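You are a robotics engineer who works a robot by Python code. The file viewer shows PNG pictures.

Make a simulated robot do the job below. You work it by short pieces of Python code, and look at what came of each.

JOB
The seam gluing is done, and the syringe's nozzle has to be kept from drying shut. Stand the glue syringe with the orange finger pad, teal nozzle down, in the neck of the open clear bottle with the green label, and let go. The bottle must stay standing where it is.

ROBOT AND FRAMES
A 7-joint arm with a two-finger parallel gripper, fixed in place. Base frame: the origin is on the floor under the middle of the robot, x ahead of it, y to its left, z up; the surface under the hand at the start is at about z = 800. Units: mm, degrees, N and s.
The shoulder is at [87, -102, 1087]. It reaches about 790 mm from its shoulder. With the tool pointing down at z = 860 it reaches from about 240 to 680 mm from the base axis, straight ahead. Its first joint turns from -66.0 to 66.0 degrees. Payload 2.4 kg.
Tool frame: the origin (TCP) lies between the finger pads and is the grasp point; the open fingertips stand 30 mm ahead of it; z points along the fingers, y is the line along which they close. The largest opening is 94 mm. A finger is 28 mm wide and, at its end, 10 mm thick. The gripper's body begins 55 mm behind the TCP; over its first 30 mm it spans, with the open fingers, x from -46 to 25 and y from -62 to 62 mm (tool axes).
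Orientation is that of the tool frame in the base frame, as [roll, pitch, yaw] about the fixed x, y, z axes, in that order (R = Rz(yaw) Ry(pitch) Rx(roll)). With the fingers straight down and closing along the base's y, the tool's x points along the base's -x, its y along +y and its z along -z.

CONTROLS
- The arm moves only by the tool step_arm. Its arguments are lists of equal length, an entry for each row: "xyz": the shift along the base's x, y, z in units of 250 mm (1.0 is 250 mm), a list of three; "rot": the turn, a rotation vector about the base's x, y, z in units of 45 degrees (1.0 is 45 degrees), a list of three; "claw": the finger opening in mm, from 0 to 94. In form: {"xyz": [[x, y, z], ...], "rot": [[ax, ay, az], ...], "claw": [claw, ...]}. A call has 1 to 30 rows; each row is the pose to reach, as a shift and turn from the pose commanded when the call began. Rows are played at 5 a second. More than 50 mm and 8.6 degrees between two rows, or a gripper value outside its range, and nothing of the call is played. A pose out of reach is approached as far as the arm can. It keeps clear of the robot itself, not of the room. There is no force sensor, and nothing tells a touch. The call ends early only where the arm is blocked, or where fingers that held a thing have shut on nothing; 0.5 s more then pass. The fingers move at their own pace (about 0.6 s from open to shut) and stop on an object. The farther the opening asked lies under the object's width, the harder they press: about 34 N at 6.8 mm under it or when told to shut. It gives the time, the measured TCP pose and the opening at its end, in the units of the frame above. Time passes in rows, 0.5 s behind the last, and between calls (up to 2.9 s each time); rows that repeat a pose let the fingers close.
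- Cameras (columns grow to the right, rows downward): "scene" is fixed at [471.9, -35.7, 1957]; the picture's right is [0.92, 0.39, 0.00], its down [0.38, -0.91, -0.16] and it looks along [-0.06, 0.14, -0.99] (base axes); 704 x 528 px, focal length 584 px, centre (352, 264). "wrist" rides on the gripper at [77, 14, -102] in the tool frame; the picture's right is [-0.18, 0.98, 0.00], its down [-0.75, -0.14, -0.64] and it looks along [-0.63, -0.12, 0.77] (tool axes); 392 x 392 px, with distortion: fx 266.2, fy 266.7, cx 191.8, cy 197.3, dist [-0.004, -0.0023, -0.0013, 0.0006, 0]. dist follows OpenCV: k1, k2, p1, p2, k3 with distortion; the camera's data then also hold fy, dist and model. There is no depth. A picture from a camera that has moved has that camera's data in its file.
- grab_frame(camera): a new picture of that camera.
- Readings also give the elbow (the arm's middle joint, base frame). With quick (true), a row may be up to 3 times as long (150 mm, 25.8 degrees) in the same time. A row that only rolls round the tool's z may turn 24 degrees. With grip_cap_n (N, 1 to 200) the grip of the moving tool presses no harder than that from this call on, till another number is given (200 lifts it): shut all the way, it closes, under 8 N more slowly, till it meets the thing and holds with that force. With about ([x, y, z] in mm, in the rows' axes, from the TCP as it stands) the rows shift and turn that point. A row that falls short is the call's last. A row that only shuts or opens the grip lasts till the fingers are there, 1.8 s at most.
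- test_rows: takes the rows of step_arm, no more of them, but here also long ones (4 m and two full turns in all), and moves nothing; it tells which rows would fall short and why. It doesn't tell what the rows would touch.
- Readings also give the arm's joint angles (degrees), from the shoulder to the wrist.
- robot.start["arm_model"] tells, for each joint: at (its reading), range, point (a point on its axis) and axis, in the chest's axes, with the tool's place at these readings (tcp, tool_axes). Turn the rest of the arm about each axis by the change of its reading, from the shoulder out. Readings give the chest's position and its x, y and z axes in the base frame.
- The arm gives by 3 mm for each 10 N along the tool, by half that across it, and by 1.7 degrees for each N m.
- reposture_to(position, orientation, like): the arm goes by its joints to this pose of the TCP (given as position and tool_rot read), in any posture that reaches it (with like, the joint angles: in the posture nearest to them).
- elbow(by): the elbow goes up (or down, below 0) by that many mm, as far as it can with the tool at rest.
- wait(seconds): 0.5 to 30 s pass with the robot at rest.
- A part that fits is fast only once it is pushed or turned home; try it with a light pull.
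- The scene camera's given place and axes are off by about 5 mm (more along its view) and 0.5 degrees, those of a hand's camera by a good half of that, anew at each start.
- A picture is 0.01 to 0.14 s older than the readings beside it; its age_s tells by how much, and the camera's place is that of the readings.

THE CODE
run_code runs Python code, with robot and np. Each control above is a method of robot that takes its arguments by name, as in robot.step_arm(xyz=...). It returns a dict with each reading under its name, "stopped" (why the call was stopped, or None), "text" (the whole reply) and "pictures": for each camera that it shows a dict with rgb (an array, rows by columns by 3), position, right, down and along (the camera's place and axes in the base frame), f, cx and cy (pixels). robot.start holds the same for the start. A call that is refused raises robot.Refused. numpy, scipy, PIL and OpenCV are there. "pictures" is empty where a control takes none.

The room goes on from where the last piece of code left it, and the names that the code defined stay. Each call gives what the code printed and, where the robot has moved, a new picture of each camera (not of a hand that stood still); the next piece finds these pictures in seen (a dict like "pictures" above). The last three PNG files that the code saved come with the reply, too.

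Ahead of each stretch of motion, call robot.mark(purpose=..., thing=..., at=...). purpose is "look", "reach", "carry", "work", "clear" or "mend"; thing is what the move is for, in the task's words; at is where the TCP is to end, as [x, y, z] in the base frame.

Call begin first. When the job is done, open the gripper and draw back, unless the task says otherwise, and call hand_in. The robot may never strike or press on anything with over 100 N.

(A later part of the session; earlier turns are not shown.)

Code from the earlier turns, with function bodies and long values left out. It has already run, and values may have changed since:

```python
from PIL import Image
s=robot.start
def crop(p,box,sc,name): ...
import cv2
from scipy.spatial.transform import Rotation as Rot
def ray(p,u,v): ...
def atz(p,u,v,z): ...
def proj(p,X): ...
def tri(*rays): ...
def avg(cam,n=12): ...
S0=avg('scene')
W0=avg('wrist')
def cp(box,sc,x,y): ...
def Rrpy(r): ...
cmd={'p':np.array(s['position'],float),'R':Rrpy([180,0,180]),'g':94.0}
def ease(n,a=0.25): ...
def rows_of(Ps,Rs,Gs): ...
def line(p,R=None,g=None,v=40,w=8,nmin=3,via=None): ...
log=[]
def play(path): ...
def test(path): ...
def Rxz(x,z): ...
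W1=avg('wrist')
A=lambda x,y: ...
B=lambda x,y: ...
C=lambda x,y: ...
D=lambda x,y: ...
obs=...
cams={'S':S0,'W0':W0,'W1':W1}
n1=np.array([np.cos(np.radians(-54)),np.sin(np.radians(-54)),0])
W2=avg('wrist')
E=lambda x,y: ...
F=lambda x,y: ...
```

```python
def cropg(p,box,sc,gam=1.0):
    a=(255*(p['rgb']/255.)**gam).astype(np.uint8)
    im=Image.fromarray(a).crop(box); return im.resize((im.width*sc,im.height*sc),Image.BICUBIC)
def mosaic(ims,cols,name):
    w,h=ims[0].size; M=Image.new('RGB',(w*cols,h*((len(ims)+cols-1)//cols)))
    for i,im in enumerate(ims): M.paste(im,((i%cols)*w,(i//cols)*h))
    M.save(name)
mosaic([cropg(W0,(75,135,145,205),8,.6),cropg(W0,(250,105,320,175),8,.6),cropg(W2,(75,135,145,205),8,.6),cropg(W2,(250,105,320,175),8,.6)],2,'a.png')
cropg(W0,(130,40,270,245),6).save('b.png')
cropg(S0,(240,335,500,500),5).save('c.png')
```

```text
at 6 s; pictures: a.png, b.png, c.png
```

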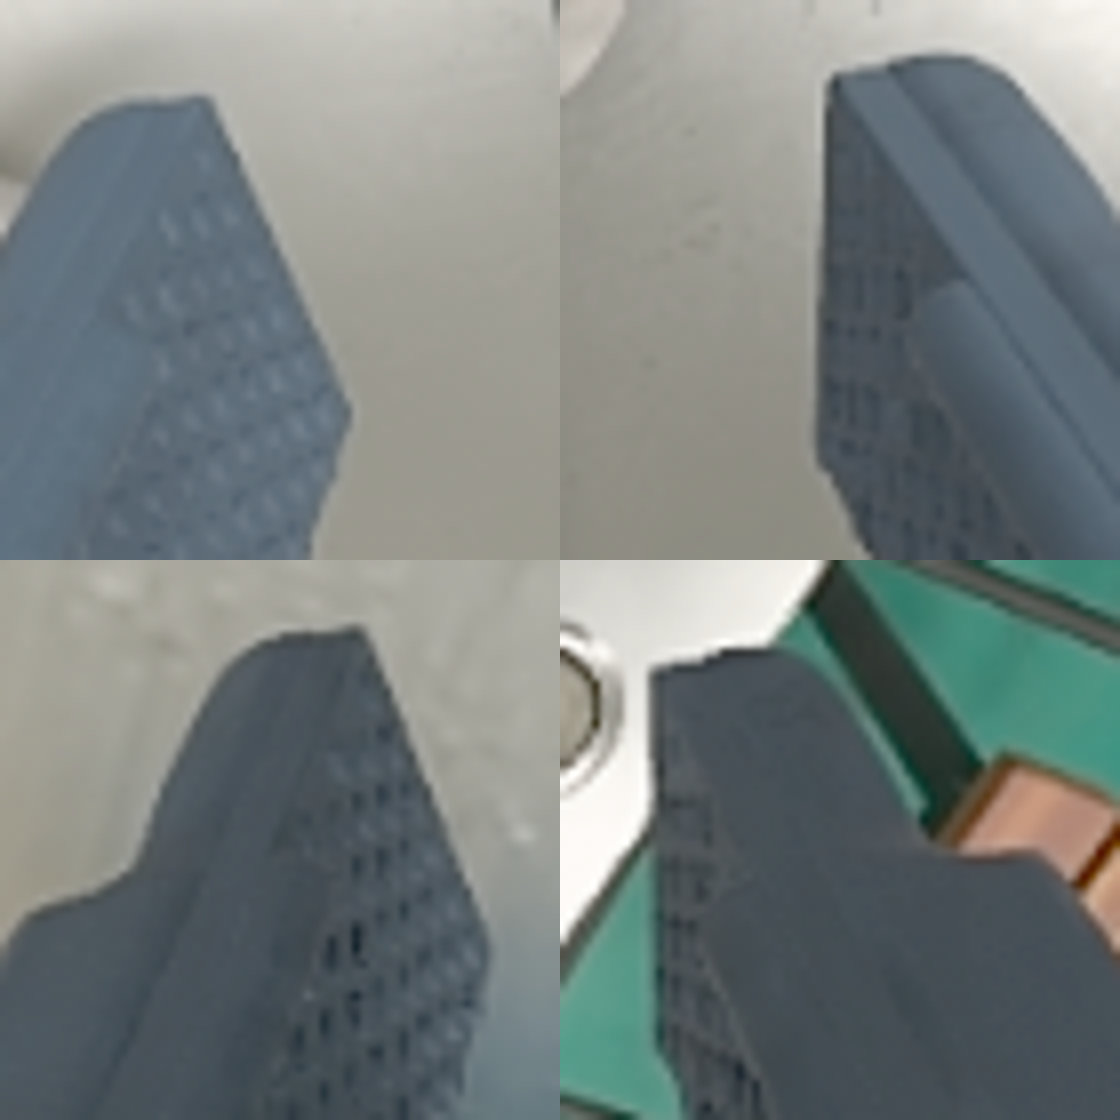

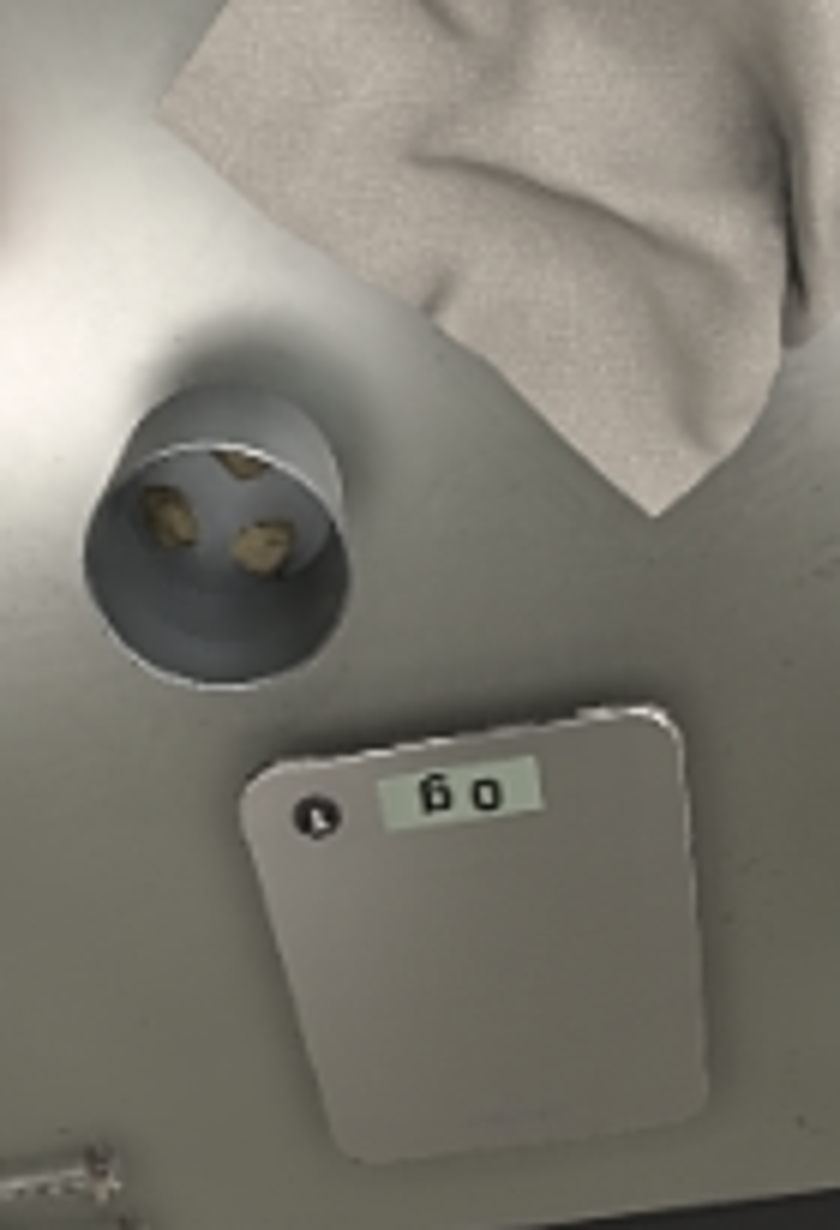

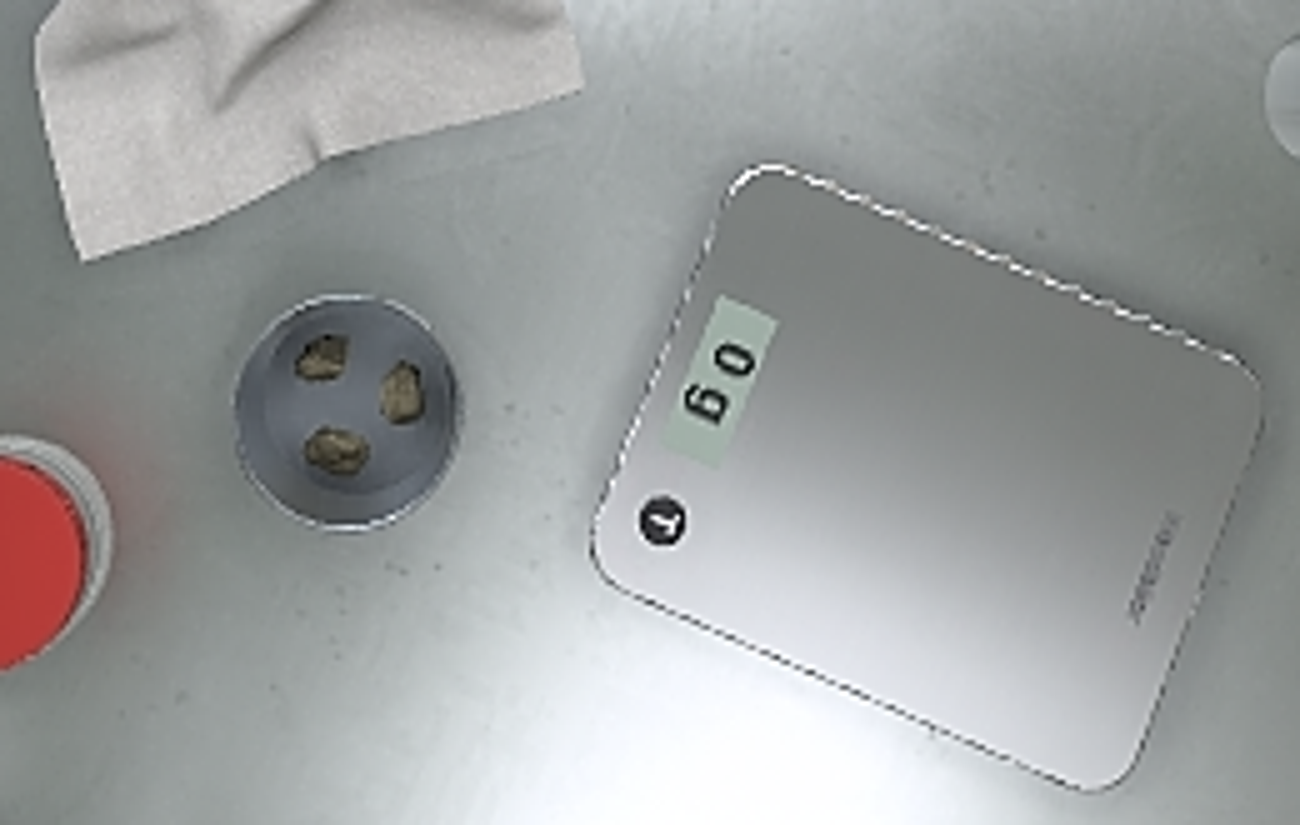

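```python
from scipy.optimize import least_squares
G=lambda x,y:cp((130,40),6,x,y); H=lambda x,y:cp((240,335),5,x,y)
L_=lambda x,y:cp((75,135),8,x,y); R_=lambda x,y:cp((250,105),8,x-560,y)
fing=[(93.9,1,-1,L_(207,96)),(93.9,-1,-1,L_(352,412)),(93.9,1,1,R_(830,76)),(93.9,-1,1,R_(816,462)),
      (72.2,1,-1,L_(361,64)),(72.2,-1,-1,L_(492,395)),(72.2,1,1,R_(651,107)),(72.2,-1,1,R_(657,488))]
obs['btn']={'W0':G(317,817),'S':H(662,521)}
obs['zero']={'W0':G(486,796),'S':H(734,360)}
obs['dispA']={'W0':G(538,755),'S':H(722,294)}
obs['dispB']={'W0':G(544,809),'S':H(779,321)}
obs['dispC']={'W0':G(388,831),'S':H(716,469)}
obs['clothA']={'W0':G(655,519),'S':H(585,88)}
obs['clothB']={'W0':G(156,114),'S':H(83,261)}
obs['speck2']={'W0':G(800,1121),'S':H(1262,275)}
obs.pop('speck2')
tool={'W0':(np.array(s['position']),Rrpy(s['tool_rot'])),'W1':(np.array(log[0]['position']),Rrpy(log[0]['tool_rot'])),'W2':(np.array(log[1]['position']),Rrpy(log[1]['tool_rot']))}
def camR(p): return np.stack([p['right'],p['down'],p['along']],1)
for k in tool:
    p,R=tool[k]; print(k,R.inv().apply(cams[k]['position']-p),(R.inv()*Rot.from_matrix(camR(cams[k]))).as_rotvec(degrees=True))
p,R=tool['W2']; mp=R.inv().apply(W2['position']-p); mR=R.inv().as_matrix()@camR(W2)
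WT=dict(W2,position=mp,right=mR[:,0],down=mR[:,1],along=mR[:,2])
def adj(p,d,e=None):
    M=Rot.from_matrix(camR(p)).as_matrix(); pos=p['position']+M@d[:3]; M=M@Rot.from_rotvec(d[3:],degrees=True).as_matrix()
    if e is not None: pos=pos+e[:3]; M=Rot.from_rotvec(e[3:],degrees=True).as_matrix()@M
    return dict(p,position=pos,right=M[:,0],down=M[:,1],along=M[:,2])
onplane={'bolt1':(0.5,1),'bolt2':(0.5,1.5),'papR':(2,1.5),'papL':(2,1.5),'blot1':(2,1.5),'blot2':(2,1.5),'blot3':(2,1.5),'speck':(0,.3),'clothA':(2,2),'clothB':(2,2)}
def BA(skip=('padA','padB','conv'),verbose=True):
    keys=[k for k in obs if k not in skip]; ws=[c for c in cams if c!='S']
    X0=np.array([tri(*[ray(cams[c],*uv) for c,uv in obs[k].items()])[0] for k in keys])
    x0=np.r_[np.zeros(12+6*len(ws)),805,13,30,X0.ravel()]; o=12+6*len(ws)
    def unpack(x):
        cc={'S':adj(cams['S'],x[:6])}
        for i,c in enumerate(ws): cc[c]=adj(cams[c],x[6:12],x[12+6*i:18+6*i])
        return cc,x[o+3:].reshape(-1,3)
    def f(x):
        cc,X=unpack(x); z0,fw,fz=x[o:o+3]
        r=[x[:6]/[5,5,10,.5,.5,.5],x[6:12]/[3,3,4,.3,.3,.3],(x[12:o].reshape(-1,6)/[.4,.4,.4,.06,.06,.06]).ravel(),[(z0-800)/10,(fw-13.5)/1,(fz-30)/1]]
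        wt=adj(WT,x[6:12])
        for g,sx,sy,uv in fing: r.append((proj(wt,[sx*fw,sy*g/2,fz])[0]-uv)/0.8)
        for k,Xk in zip(keys,X):
            for c,uv in obs[k].items(): r.append((proj(cc[c],Xk)[0]-uv)/0.4)
            if k in onplane: r.append([(Xk[2]-z0-onplane[k][0])/onplane[k][1]])
        return np.concatenate(r)
    sol=least_squares(f,x0,loss='soft_l1',f_scale=2); cc,X=unpack(sol.x)
    sd=np.sqrt(np.diag(np.linalg.inv(sol.jac.T@sol.jac)))
    print('cost',sol.cost,'scene',np.round(sol.x[:6],2).tolist(),'wrist',np.round(sol.x[6:12],2).tolist(),'z0,fw,fz',sol.x[o:o+3],sd[o:o+3])
    if verbose:
        for i,k in enumerate(keys): print(k,X[i],sd[o+3+3*i:o+6+3*i],{c:round(float(np.linalg.norm(proj(cc[c],X[i])[0]-uv)),1) for c,uv in obs[k].items()})
    return cc,dict(zip(keys,X)),sol.x
for g,sx,sy,uv in fing:
    o_,d_=ray(WT,*uv); print(g,sx,sy,o_+d_*(30-o_[2])/d_[2])
cc,PX,xs=BA()
```

```text
W0 [  75.6   14.2 -102.7] [-29.1 -34.8  96. ]
W1 [  78.1   13.  -103.3] [-29.  -34.9  96. ]
W2 [  77.    12.4 -101.7] [-29.  -34.9  95.9]
93.9 1 -1 [ 14.  -51.1  30. ]
93.9 -1 -1 [-14.2 -51.1  30. ]
93.9 1 1 [14.5 48.3 30. ]
93.9 -1 1 [-14.9  48.3  30. ]
72.2 1 -1 [ 14.4 -39.7  30. ]
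72.2 -1 -1 [-14.6 -39.8  30. ]
72.2 1 1 [14.5 37.  30. ]
72.2 -1 1 [-15.1  36.9  30. ]
cost 13.958491011484757 scene [1.06, -0.4, 5.57, 0.08, 0.44, -0.27] wrist [1.07, -0.74, 7.85, 0.28, 0.1, -0.06] z0,fw,fz [798.6  13.7  29.6] [2.1 0.2 1. ]
bolt1 [118.9 160.2 798.7] [0.9 1.  2.3] {'W1': 0.3, 'S': 0.3, 'W2': 0.1}
bolt2 [117.7 236.  798.7] [1.  1.6 2.3] {'W1': 0.2, 'S': 0.1, 'W2': 0.1}
papR [242.2 147.5 802. ] [0.6 0.8 2.1] {'W1': 0.3, 'S': 0.2, 'W2': 0.2}
papL [162.  118.9 800.4] [0.6 0.7 2.4] {'W1': 0.2, 'S': 0.1, 'W2': 0.1}
tip [230.   83.3 810.8] [0.5 0.9 4.8] {'W1': 0.1, 'S': 0.2}
nz0 [212.8 104.6 813.5] [0.7 1.3 5. ] {'W1': 0.2, 'S': 0.4}
ring [193.4 128.2 811.5] [0.5 0.8 2.5] {'W1': 0.1, 'S': 0.4, 'W2': 0.2}
speck [210.4 143.7 798.5] [0.5 0.8 2.1] {'W1': 0.9, 'W2': 0.4}
blot1 [216.9 132.2 800.6] [0.5 0.7 2.3] {'W1': 0.0, 'W2': 0.0}
blot2 [232.7 136.3 801. ] [0.5 0.8 2.2] {'W1': 0.3, 'W2': 0.2}
blot3 [191.  106.5 801.7] [0.5 0.6 2.3] {'W1': 0.3, 'W2': 0.2}
p_lowR [149.8 149.7 796. ] [1.  1.3 3.7] {'W1': 0.1, 'W2': 0.1}
p_lowL [182.  175.9 795.3] [0.7 1.7 3.8] {'W1': 0.1, 'W2': 0.1}
p_upL [183.9 177.  818.3] [0.6 1.7 3.5] {'W1': 0.1, 'W2': 0.0}
p_upL2 [177.3 173.6 819.9] [0.7 1.7 3.6] {'W1': 0.5, 'W2': 0.3}
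p_upR [149.  148.  824.2] [1.  1.2 3.3] {'W1': 0.0, 'W2': 0.0}
p_bkL [180.2 182.9 815.2] [0.7 1.9 3.8] {'W1': 0.1, 'W2': 0.1}
p_bkR [144.1 153.1 820.6] [1.2 1.4 3.6] {'W1': 0.0, 'W2': 0.0}
rod [146.  187.2 815.3] [1.5 2.6 4.8] {'W1': 0.0, 'W2': 0.0}
wrapL [159.8 202.6 815.9] [1.2 3.  5. ] {'W1': 0.1, 'W2': 0.0}
btn [ 574.5 -155.   818.4] [2.7 1.9 3.9] {'W0': 0.0, 'S': 0.0}
zero [576.9 -90.4 818.1] [2.6 1.7 3.9] {'W0': 0.2, 'S': 0.1}
dispA [563.5 -69.4 816.4] [2.5 1.6 3.9] {'W0': 0.0, 'S': 0.0}
dispB [587.2 -70.1 817.5] [2.6 1.7 3.9] {'W0': 0.0, 'S': 0.0}
dispC [ 585.9 -129.7  818.2] [2.7 1.8 3.9] {'W0': 0.0, 'S': 0.0}
clothA [485.7 -18.5 801.1] [1.8 1.4 2.8] {'W0': 0.2, 'S': 0.2}
clothB [ 333.2 -154.1  800.8] [1.3 1.4 2.8] {'W0': 0.3, 'S': 0.3}
at 6 s; pictures: none, as the robot has not moved
```

```python
mosaic([cropg(W0,(10,135,140,275),5,.55),cropg(W0,(262,100,392,240),5,.55),cropg(W1,(10,135,140,275),5,.5),cropg(W1,(252,100,382,240),5,.5)],2,'a.png')
def atk(p,uv,k,val):
    o,d=ray(p,*uv); return o+d*(val-o[k])/d[k]
print('near rail base',atk(WT,R_(966,282),1,48.3),atk(WT,R_(966,282),0,14))
print('near rail top',atk(WT,R_(912,305),0,13),atk(WT,R_(908,335),0,12))
print('far rail',atk(WT,D(878,550),0,-14),atk(WT,D(873,565),0,-14))
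print('far rail L',atk(WT,D(322,630),0,-14),atk(WT,D(335,640),0,-14))
```

```text
near rail base [14.7 48.3  2.1] [14.  48.7  3.3]
near rail top [13.  46.   3.4] [12.  45.4  2.1]
far rail [-14.   48.4   8.9] [-14.   46.5   5.1]
far rail L [-14.  -53.1   8.6] [-14.  -49.7   5.2]
at 6 s; pictures: a.png
```

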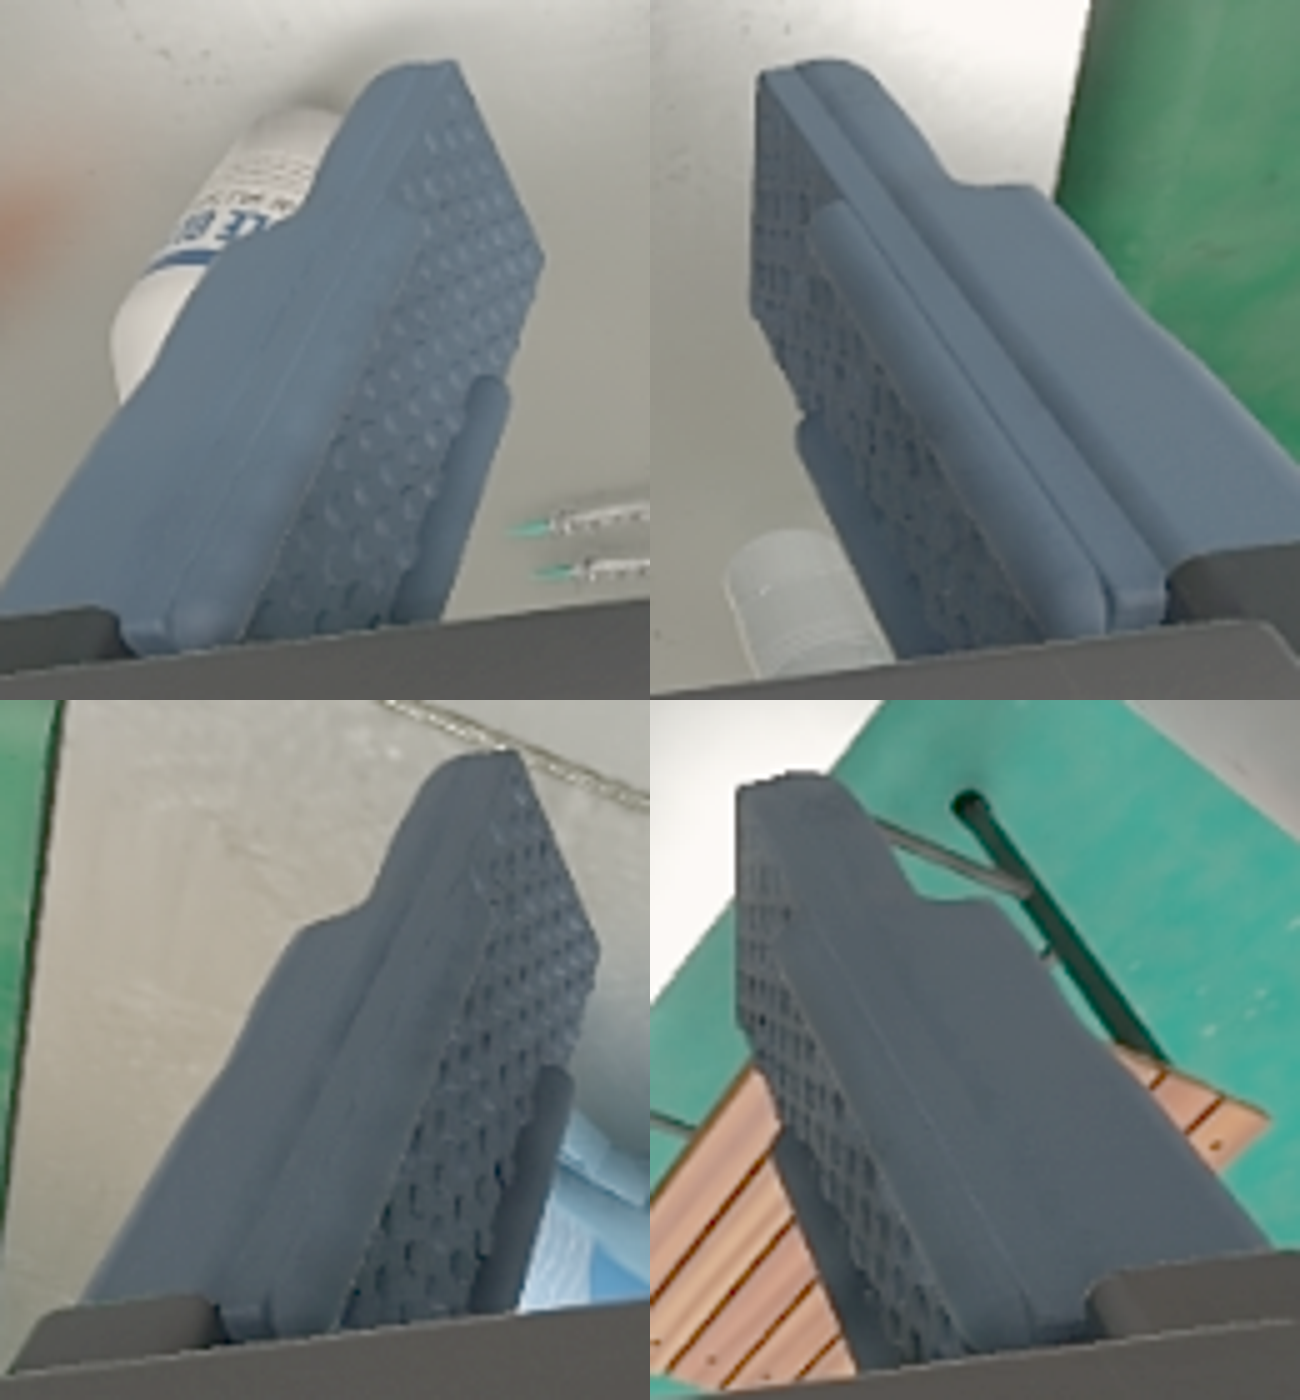

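```python
n2=np.array([np.cos(np.radians(-51)),np.sin(np.radians(-51)),0]); Rg=Rxz(n2,[0,0,-1])
robot.mark(purpose="reach",thing="glue syringe with the orange finger pad",at=[164.3,165.8,835])
r=play(line([164.3,165.8,835],Rg,60,v=18))
W3=avg('wrist'); cams['W3']=W3
cropg(W3,(0,0,392,280),3,.8).save('a.png')
cropg(W3,(110,100,290,260),6,.7).save('b.png')
cropg(W3,(90,0,270,120),6,.9).save('c.png')
```

```text
time_s: 7.9
position: [164.1, 167.7, 836.2]
tool_rot: [179.9, 0.0, -51.0]
finger_gap: 60.2
joint angles: [44.2, -119.4, 46.6, 130.6, 1.8, 2.9, -55.6]
elbow: [156.2, 128.6, 1301.9]
joints allow a turn about the tool's z of: [360.0, -280.0]
chest position: [0.0, 0.3, 1119.6]
chest axes: [[1.0, 0.0, 0.0], [0.0, 1.0, 0.0], [0.0, 0.0, 1.0]]
at 8 s; pictures: scene, wrist, a.png, b.png, c.png
```

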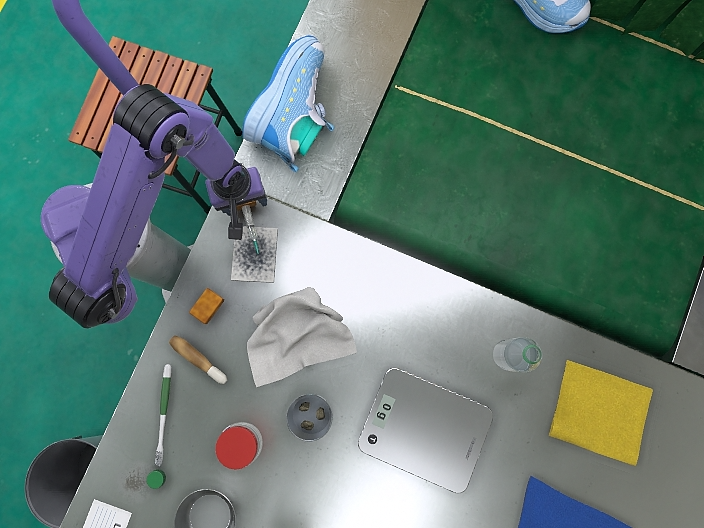

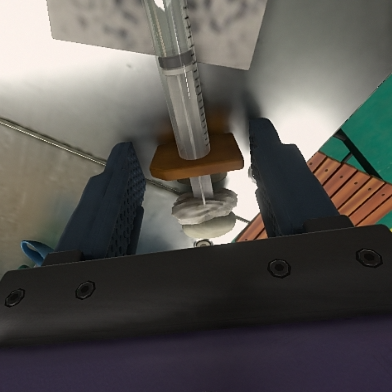

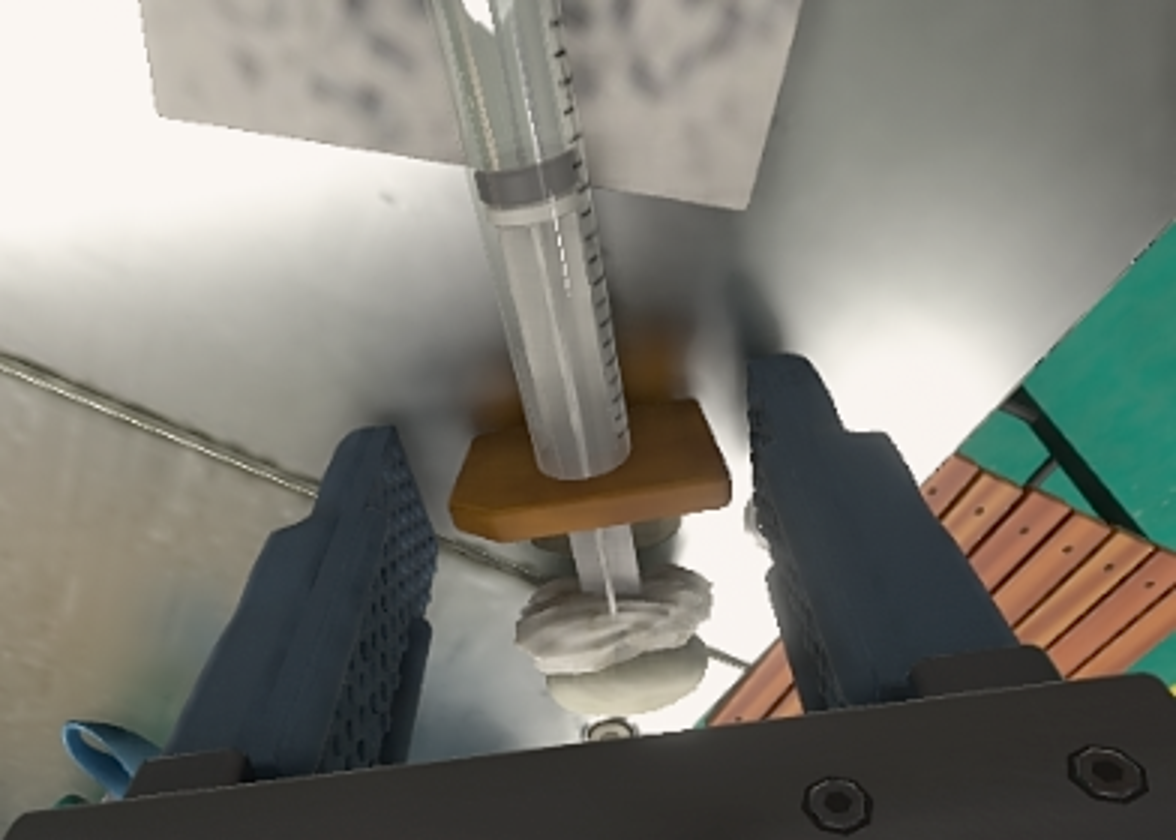

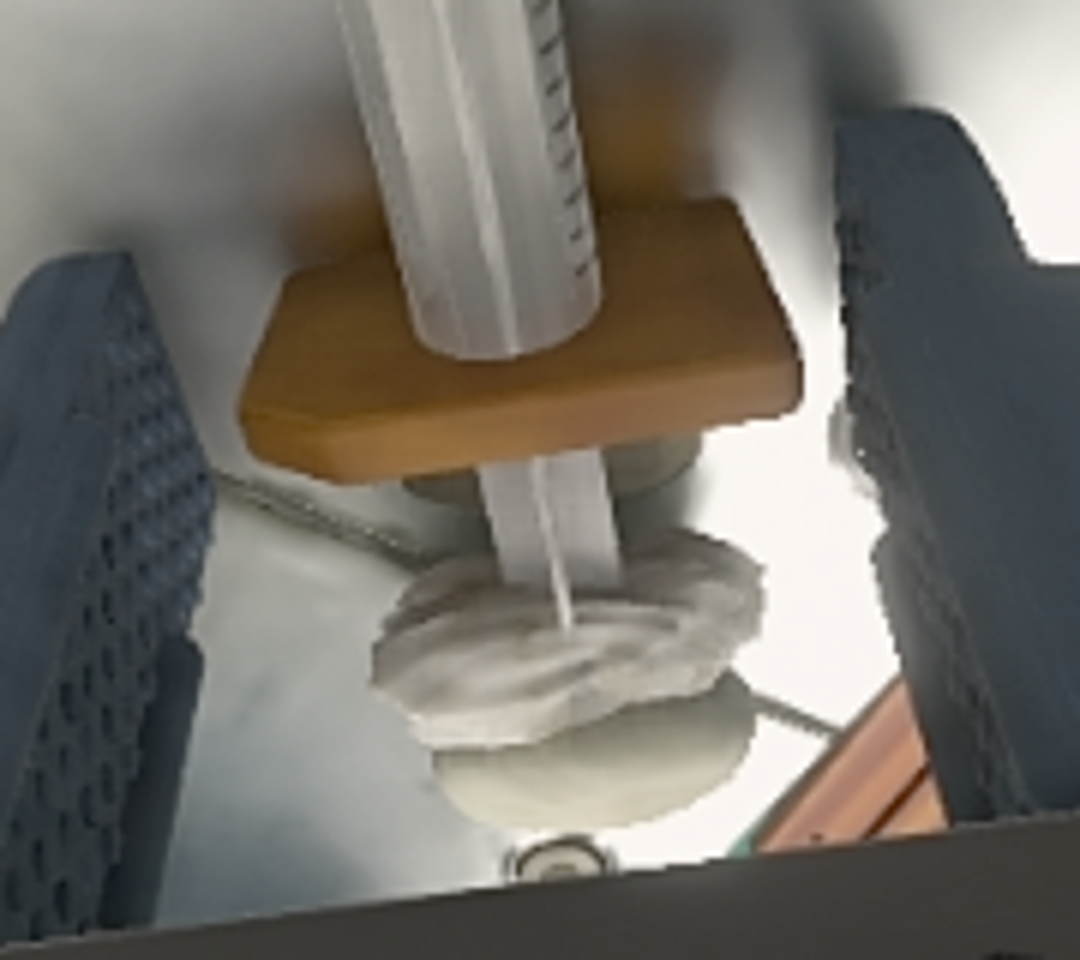

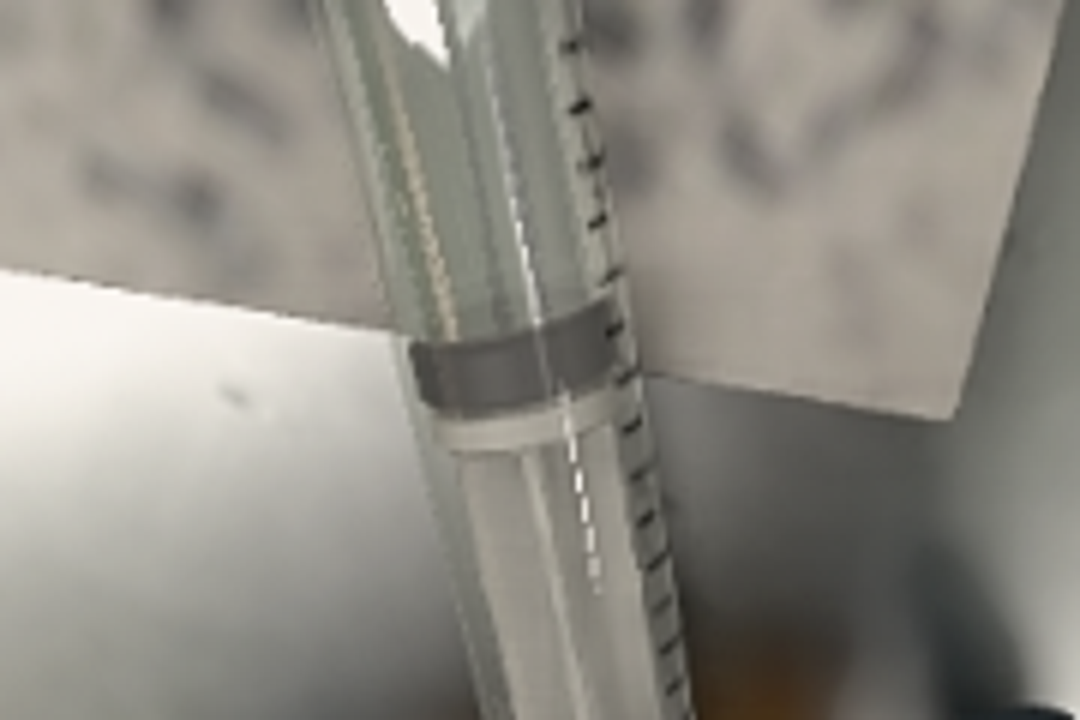

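```python
I_=lambda x,y:cp((110,100),6,x,y); J_=lambda x,y:cp((90,0),6,x,y)
for k,uv in dict(papR=D(158,116),papL=J_(953,420),speck=J_(232,397),blot1=J_(197,203),p_lowR=I_(733,195),p_lowL=I_(290,273),p_upL=I_(237,408),p_upL2=I_(328,423),p_upR=I_(793,357),p_bkL=I_(250,458),p_bkR=I_(802,407),rod=I_(567,629),wrapL=I_(370,683)).items(): obs[k]['W3']=uv
def BA(skip=('padA','padB','conv'),verbose=True):
    keys=[k for k in obs if k not in skip]; ws=[c for c in cams if c!='S']
    X0=np.array([tri(*[ray(cams[c],*uv) for c,uv in obs[k].items()])[0] for k in keys])
    x0=np.r_[np.zeros(12+6*len(ws)),805,13,30,1,X0.ravel()]; o=12+6*len(ws)
    def unpack(x):
        cc={'S':adj(cams['S'],x[:6])}
        for i,c in enumerate(ws): cc[c]=adj(cams[c],x[6:12],x[12+6*i:18+6*i])
        return cc,x[o+4:].reshape(-1,3)
    def f(x):
        cc,X=unpack(x); z0,fw,fz,fo=x[o:o+4]
        r=[x[:6]/[5,5,10,.5,.5,.5],x[6:12]/[3,3,4,.3,.3,.3],(x[12:o].reshape(-1,6)/[.5,.5,.5,.06,.06,.06]).ravel(),[(z0-800)/5,(fw-14)/.5,(fz-30)/1,(fo-1)/1.5]]
        wt=adj(WT,x[6:12])
        for g,sx,sy,uv in fing: r.append((proj(wt,[sx*fw,sy*(g/2+fo),fz])[0]-uv)/0.5)
        for k,Xk in zip(keys,X):
            for c,uv in obs[k].items(): r.append((proj(cc[c],Xk)[0]-uv)/0.4)
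            if k in onplane: r.append([(Xk[2]-z0-onplane[k][0])/onplane[k][1]])
        return np.concatenate(r)
    sol=least_squares(f,x0,loss='soft_l1',f_scale=2); cc,X=unpack(sol.x)
    sd=np.sqrt(np.diag(np.linalg.inv(sol.jac.T@sol.jac)))
    print('cost',sol.cost,'scene',np.round(sol.x[:6],2).tolist(),'wrist',np.round(sol.x[6:12],2).tolist(),'z0,fw,fz,fo',sol.x[o:o+4],sd[o:o+4])
    if verbose:
        for i,k in enumerate(keys): print(k,X[i],sd[o+4+3*i:o+7+3*i],{c:round(float(np.linalg.norm(proj(cc[c],X[i])[0]-uv)),1) for c,uv in obs[k].items()})
    return cc,dict(zip(keys,X)),sol.x
tool['W3']=(np.array(log[2]['position']),Rrpy(log[2]['tool_rot']))
mp=np.mean([R.inv().apply(cams[k]['position']-p) for k,(p,R) in tool.items()],0); print(mp)
WT['position']=np.array([77,13.7,-102.3])
cc,PX,xs=BA()
def tcp_of(p):
    R=Rot.from_matrix(camR(p)@mR.T); return p['position']-R.apply(WT['position']),R
p3,R3=tcp_of(W3); print(p3)
for k in ['tip','nz0','ring','p_lowR','p_lowL','p_upL','p_upL2','p_upR','p_bkL','p_bkR','rod']: print(k,R3.inv().apply(PX[k]-p3))
```

```text
[  77.3   13.5 -102.4]
cost 19.378631783100207 scene [0.73, -0.69, 9.35, 0.01, 0.41, -0.2] wrist [-0.56, -0.91, 4.58, 0.08, 0.22, 0.01] z0,fw,fz,fo [803.2  14.1  29.8   1.2] [2.  0.2 1.  0.5]
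bolt1 [120.9 158.3 803.4] [0.9 1.  2.2] {'W1': 0.2, 'S': 0.3, 'W2': 0.2}
bolt2 [119.7 233.6 803.5] [1.  1.5 2.4] {'W1': 0.0, 'S': 0.2, 'W2': 0.1}
papR [243.2 145.7 806.3] [0.6 0.9 2.1] {'W1': 0.3, 'S': 0.2, 'W2': 0.2, 'W3': 0.1}
papL [163.8 117.1 805.5] [0.7 0.8 2.2] {'W1': 0.2, 'S': 0.1, 'W2': 0.3, 'W3': 0.3}
tip [231.3  81.8 816.4] [0.6 1.1 4.9] {'W1': 0.1, 'S': 0.2}
nz0 [214.3 102.9 819. ] [0.8 1.4 5. ] {'W1': 0.1, 'S': 0.4}
ring [195.  126.5 816.3] [0.5 0.9 2.5] {'W1': 0.1, 'S': 0.4, 'W2': 0.2}
speck [211.9 141.9 803.1] [0.5 0.9 2.1] {'W1': 0.7, 'W2': 0.6, 'W3': 0.2}
blot1 [218.2 130.6 805.1] [0.5 0.9 2.2] {'W1': 0.1, 'W2': 0.0, 'W3': 0.0}
blot2 [233.8 134.6 805.5] [0.6 0.9 2.2] {'W1': 0.2, 'W2': 0.2}
blot3 [192.5 105.1 806.3] [0.5 0.8 2.3] {'W1': 0.3, 'W2': 0.2}
p_lowR [151.6 147.6 800.9] [0.9 1.1 2.9] {'W1': 0.2, 'W2': 0.3, 'W3': 0.3}
p_lowL [183.6 173.4 801. ] [0.6 1.5 3. ] {'W1': 0.1, 'W2': 0.0, 'W3': 0.0}
p_upL [185.5 174.7 823.2] [0.6 1.3 2.5] {'W1': 0.1, 'W2': 0.1, 'W3': 0.0}
p_upL2 [179.  170.7 826. ] [0.6 1.3 2.5] {'W1': 0.7, 'W2': 0.1, 'W3': 0.2}
p_upR [151.6 145.7 830.6] [0.8 1.  2.3] {'W1': 0.3, 'W2': 0.2, 'W3': 0.3}
p_bkL [182.2 179.9 821.6] [0.6 1.4 2.5] {'W1': 0.2, 'W2': 0.3, 'W3': 0.3}
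p_bkR [146.9 150.4 827.7] [0.9 1.  2.4] {'W1': 0.3, 'W2': 0.0, 'W3': 0.2}
rod [148.2 184.7 820.7] [0.9 1.4 2.5] {'W1': 0.1, 'W2': 0.1, 'W3': 0.1}
wrapL [161.4 200.5 819.9] [0.8 1.6 2.5] {'W1': 0.2, 'W2': 0.2, 'W3': 0.2}
btn [ 572.6 -154.9  824.2] [2.5 1.8 4. ] {'W0': 0.0, 'S': 0.0}
zero [575.1 -90.7 823.9] [2.4 1.6 3.9] {'W0': 0.1, 'S': 0.1}
dispA [561.8 -69.8 822.1] [2.3 1.6 3.9] {'W0': 0.0, 'S': 0.0}
dispB [585.3 -70.5 823.5] [2.4 1.6 3.9] {'W0': 0.1, 'S': 0.1}
dispC [ 584.  -129.7  824.1] [2.5 1.7 4. ] {'W0': 0.0, 'S': 0.0}
clothA [484.8 -19.2 805.8] [1.7 1.4 2.8] {'W0': 0.2, 'S': 0.1}
clothB [ 332.8 -154.1  804.8] [1.3 1.3 2.7] {'W0': 0.2, 'S': 0.2}
[164.6 166.3 835.7]
tip [107.7   0.9  19.2]
nz0 [80.6  1.  16.6]
ring [50.1  1.2 19.3]
p_lowR [ 6.5 21.7 34.8]
p_lowL [  6.4 -19.4  34.6]
p_upL [  6.6 -21.7  12.4]
p_upL2 [  5.6 -14.1   9.6]
p_upR [ 7.9 23.   5.2]
p_bkL [  0.4 -22.3  14. ]
p_bkR [ 1.3 23.7  8. ]
rod [-24.6   1.2  14.9]
at 8 s; pictures: none, as the robot has not moved
```

```python
robot.mark(purpose="reach",thing="glue syringe with the orange finger pad",at=[164.3,165.8,835])
r=robot.step_arm(xyz=[[0,0,0]],rot=[[0,0,0]],claw=[0],grip_cap_n=25); cmd['g']=0.0; log.append(r); print(r['text'])
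W4=avg('wrist')
cropg(W4,(0,0,392,280),3,.8).save('a.png')
cropg(W4,(110,100,290,260),6,.7).save('b.png')
```

```text
time_s: 9.3
position: [164.1, 167.7, 836.2]
tool_rot: [179.9, 0.0, -51.0]
finger_gap: 45.0
joint angles: [44.2, -119.4, 46.6, 130.6, 1.9, 2.9, -55.6]
elbow: [156.2, 128.6, 1301.9]
joints allow a turn about the tool's z of: [360.0, -280.0]
chest position: [0.0, 0.3, 1119.6]
chest axes: [[1.0, 0.0, 0.0], [0.0, 1.0, 0.0], [0.0, 0.0, 1.0]]
at 9 s; pictures: scene, wrist, a.png, b.png
```

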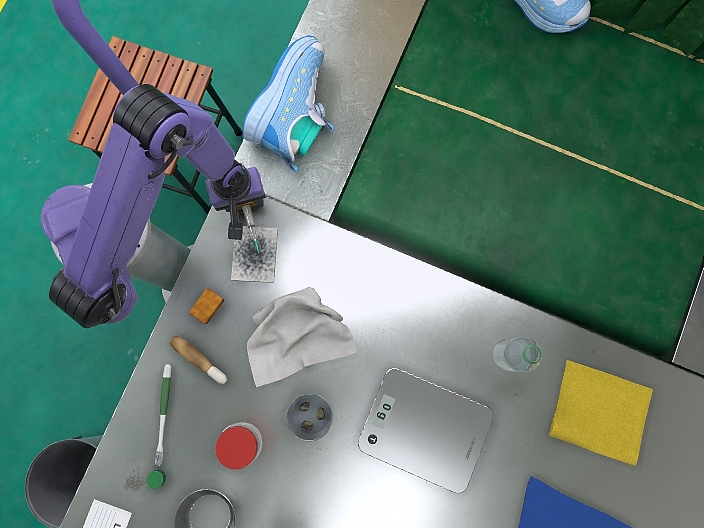

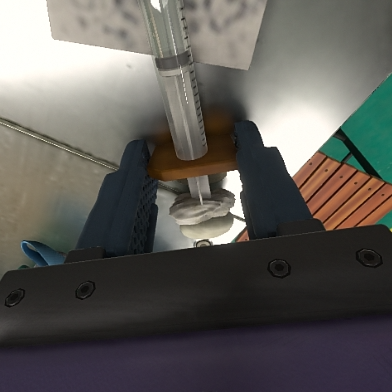

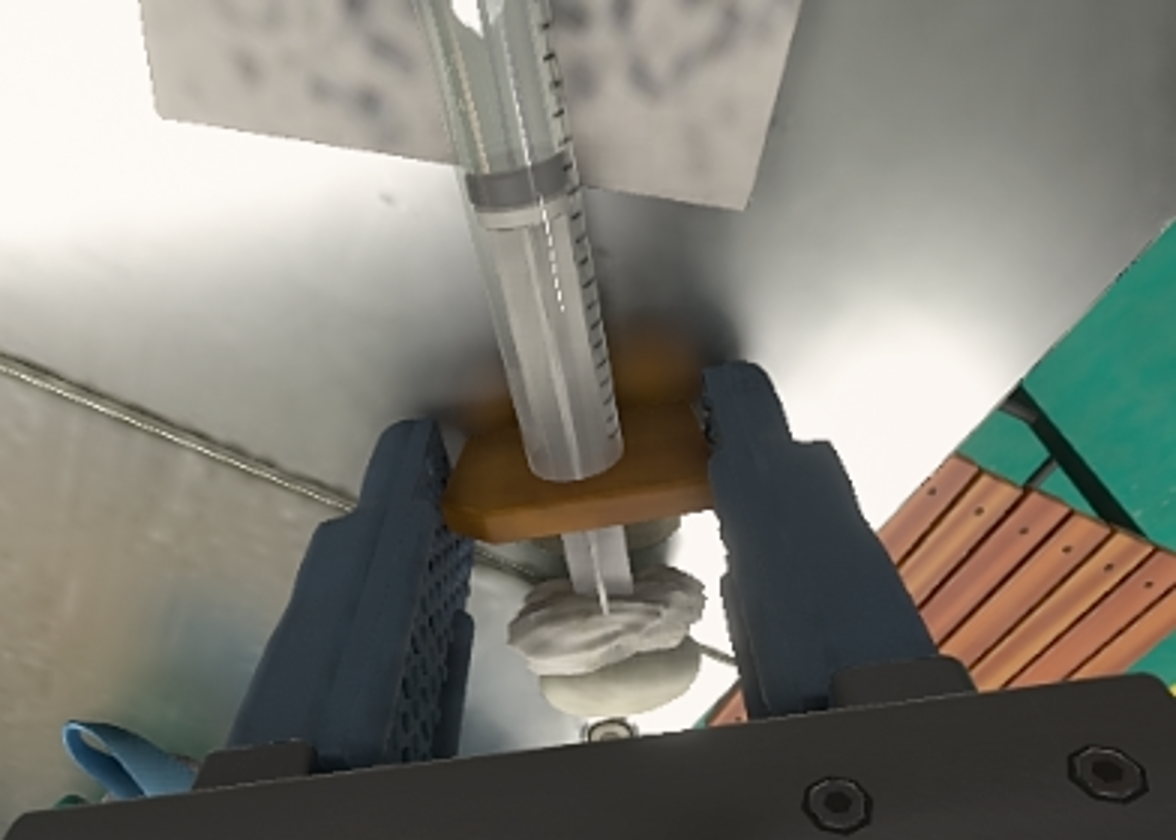

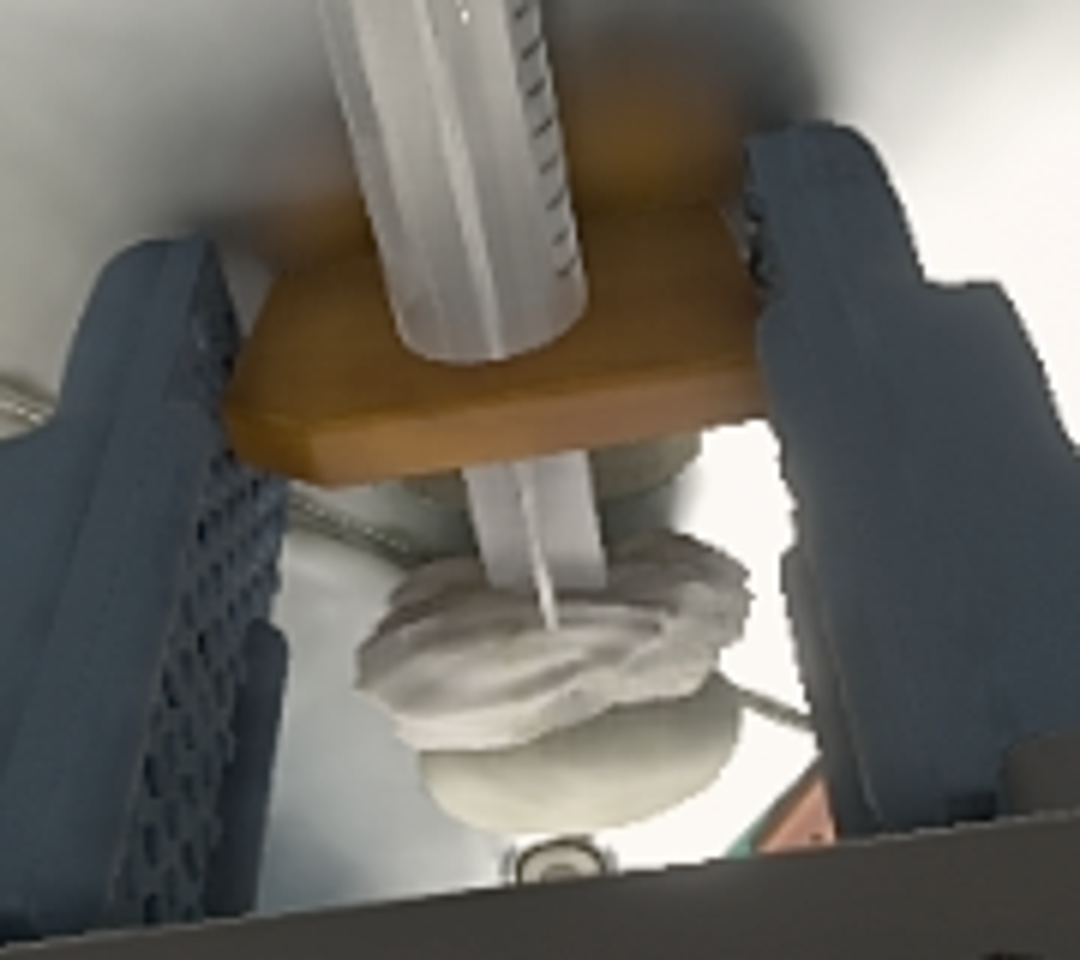

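```python
Sc=cc['S']
bb=atz(Sc,507.7,355,803); print('base',bb)
for z in (920,940,960,980): print(atz(Sc,532,353.7,z))
print('W0 base front',atz(cc['W0'],*cp((255,185),10,345,208),803))
def Rap(az,th):
    a,t=np.radians([az,th]); h=np.array([np.cos(a),np.sin(a),0]); Z=np.array([0,0,1.])
    return Rxz(-np.cos(t)*h-np.sin(t)*Z,np.sin(t)*h-np.cos(t)*Z)
def wcam(p,R):
    w=adj(WT,xs[6:12]); return dict(w,position=np.array(p)+R.apply(w['position']),right=R.apply(w['right']),down=R.apply(w['down']),along=R.apply(w['along']))
def circ(c,r,n=48):
    a=np.linspace(0,2*np.pi,n); return np.array(c)+np.stack([r*np.cos(a),r*np.sin(a),0*a],1)
ims=[]
for p_,az,th in [([580,100,1075],35,45),([600,100,1075],35,45),([600,100,1080],38,50),([560,105,1075],35,48)]:
    w=wcam(p_,Rap(az,th)); im=W4['rgb'].copy()
    for z,r_ in((803,30),(900,30),(950,16)): cv2.polylines(im,[proj(w,circ([bb[0],bb[1],z],r_)).round().astype(np.int32)],True,(255,0,0),1)
    ims.append(Image.fromarray(im))
mosaic(ims,2,'a.png')
def carry1(pe,az,th,n=21):
    e=ease(n); p0=cmd['p']; c1=p0+[0,0,150]; c2=np.array([330,135,1075.]); pe=np.array(pe,float)
    Ps=[(1-k)**3*p0+3*k*(1-k)**2*c1+3*k*k*(1-k)*c2+k**3*pe for k in e]
    def late(k,a,b=0.1):
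        u=np.clip(k-a,0,None); f=lambda u:np.where(u<b,u*u/(2*b),u-b/2); return float(f(u)/f(1-a))
    Rs=[Rap(129+(az-129)*late(k,0.04),th*late(k,0.2,0.2)) for k in e]
    return Ps,Rs,[0.0]*n
def steps(path):
    Ps,Rs,_=path; Rr=[cmd['R']]+Rs
    print(np.linalg.norm(np.diff([cmd['p']]+Ps,axis=0),axis=1),np.array([np.degrees((b*a.inv()).magnitude()) for a,b in zip(Rr,Rr[1:])]))
pc=carry1([590,100,1075],36,45); steps(pc); test(pc)
Rf=Rap(23,90)
test((pc[0]+[np.array([670,88,1078.]),np.array([741,78,1080.]),np.array([741,78,1010.]),np.array([741,78,945.])],pc[1]+[Rap(29,68),Rf,Rf,Rf],[0.0]*25))
```

```text
base [756.9  90.3 803. ]
[766.1  96.3 920. ]
[760.4  93.8 940. ]
[754.6  91.3 960. ]
[748.9  88.8 980. ]
W0 base front [729.7  94.2 803. ]
[ 2.7  8.1 13.2 18.2 23.  26.5 27.1 27.9 29.2 30.8 32.6 34.6 36.7 38.9
 41.1 43.1 39.  31.5 23.1 14.1  4.7] [0.  0.  0.1 1.5 4.6 6.5 6.6 6.9 7.4 7.7 7.7 7.7 7.7 7.7 7.7 7.6 6.6 5.1
 3.7 2.2 0.7]
21 rows every row is in reach
25 rows every row is in reach
at 9 s; pictures: scene, wrist, a.png
```

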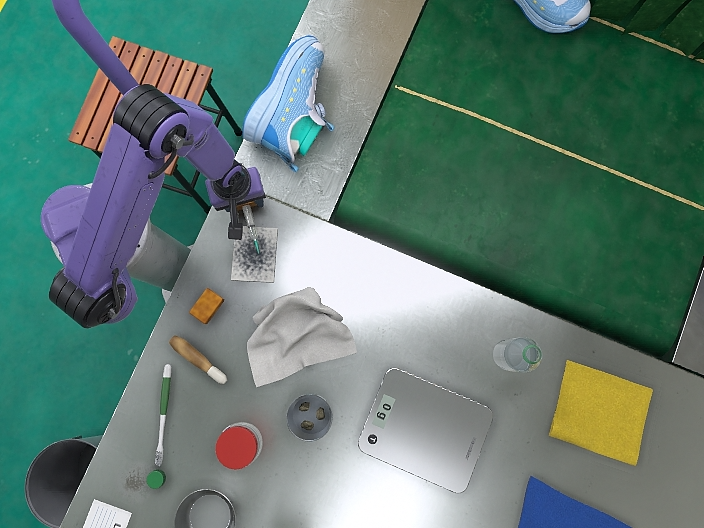

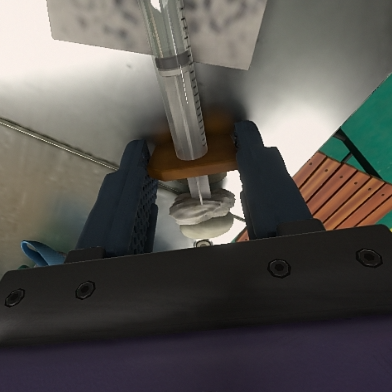

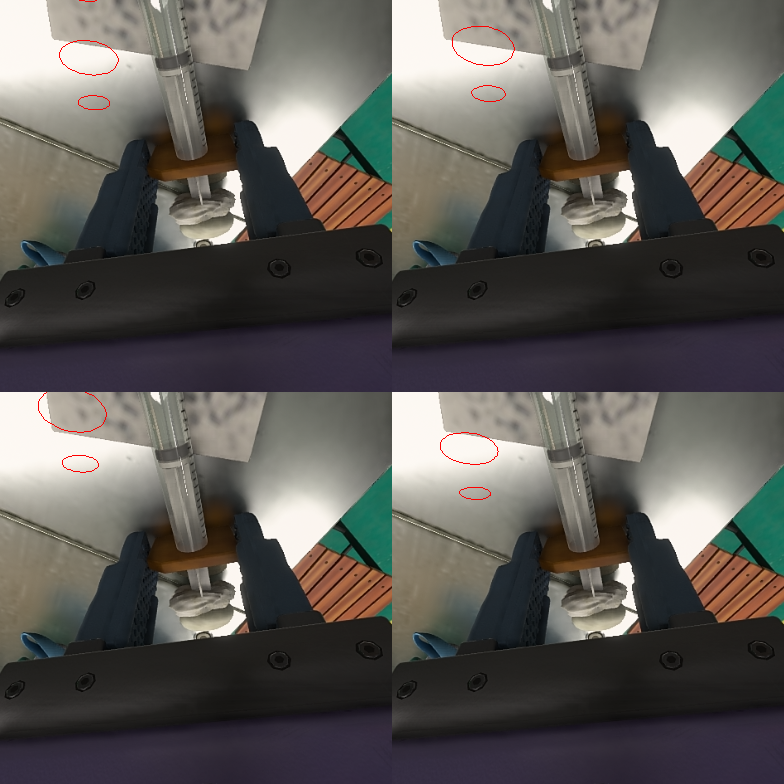

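```python
pc=carry1([580,102,1075],37,39); steps(pc)
robot.mark(purpose="carry",thing="glue syringe to the neck of the open clear bottle",at=[740,84,960])
r=play(pc)
W5=avg('wrist'); S5=avg('scene')
cropg(W5,(0,0,392,280),3,.8).save('a.png')
cropg(W5,(30,0,170,160),7,.8).save('b.png')
cropg(S5,(340,230,580,420),5).save('c.png')
```

```text
[ 2.7  8.1 13.2 18.2 23.  26.5 27.  27.8 29.  30.5 32.1 34.  35.9 38.
 40.  41.8 37.7 30.4 22.3 13.6  4.6] [0.  0.  0.1 1.5 4.6 6.4 6.5 6.7 7.1 7.3 7.3 7.3 7.3 7.3 7.3 7.3 6.3 4.9
 3.5 2.1 0.7]
time_s: 13.8
position: [581.0, 102.9, 1075.3]
tool_rot: [-179.7, 39.0, -142.6]
finger_gap: 45.0
joint angles: [48.2, -66.3, 31.1, 92.3, 32.2, 22.3, -45.3]
elbow: [255.1, -47.0, 1355.1]
joints allow a turn about the tool's z of: [250.0, -130.0]
chest position: [0.0, 0.3, 1119.6]
chest axes: [[1.0, 0.0, 0.0], [0.0, 1.0, 0.0], [0.0, 0.0, 1.0]]
at 14 s; pictures: scene, wrist, a.png, b.png, c.png
```

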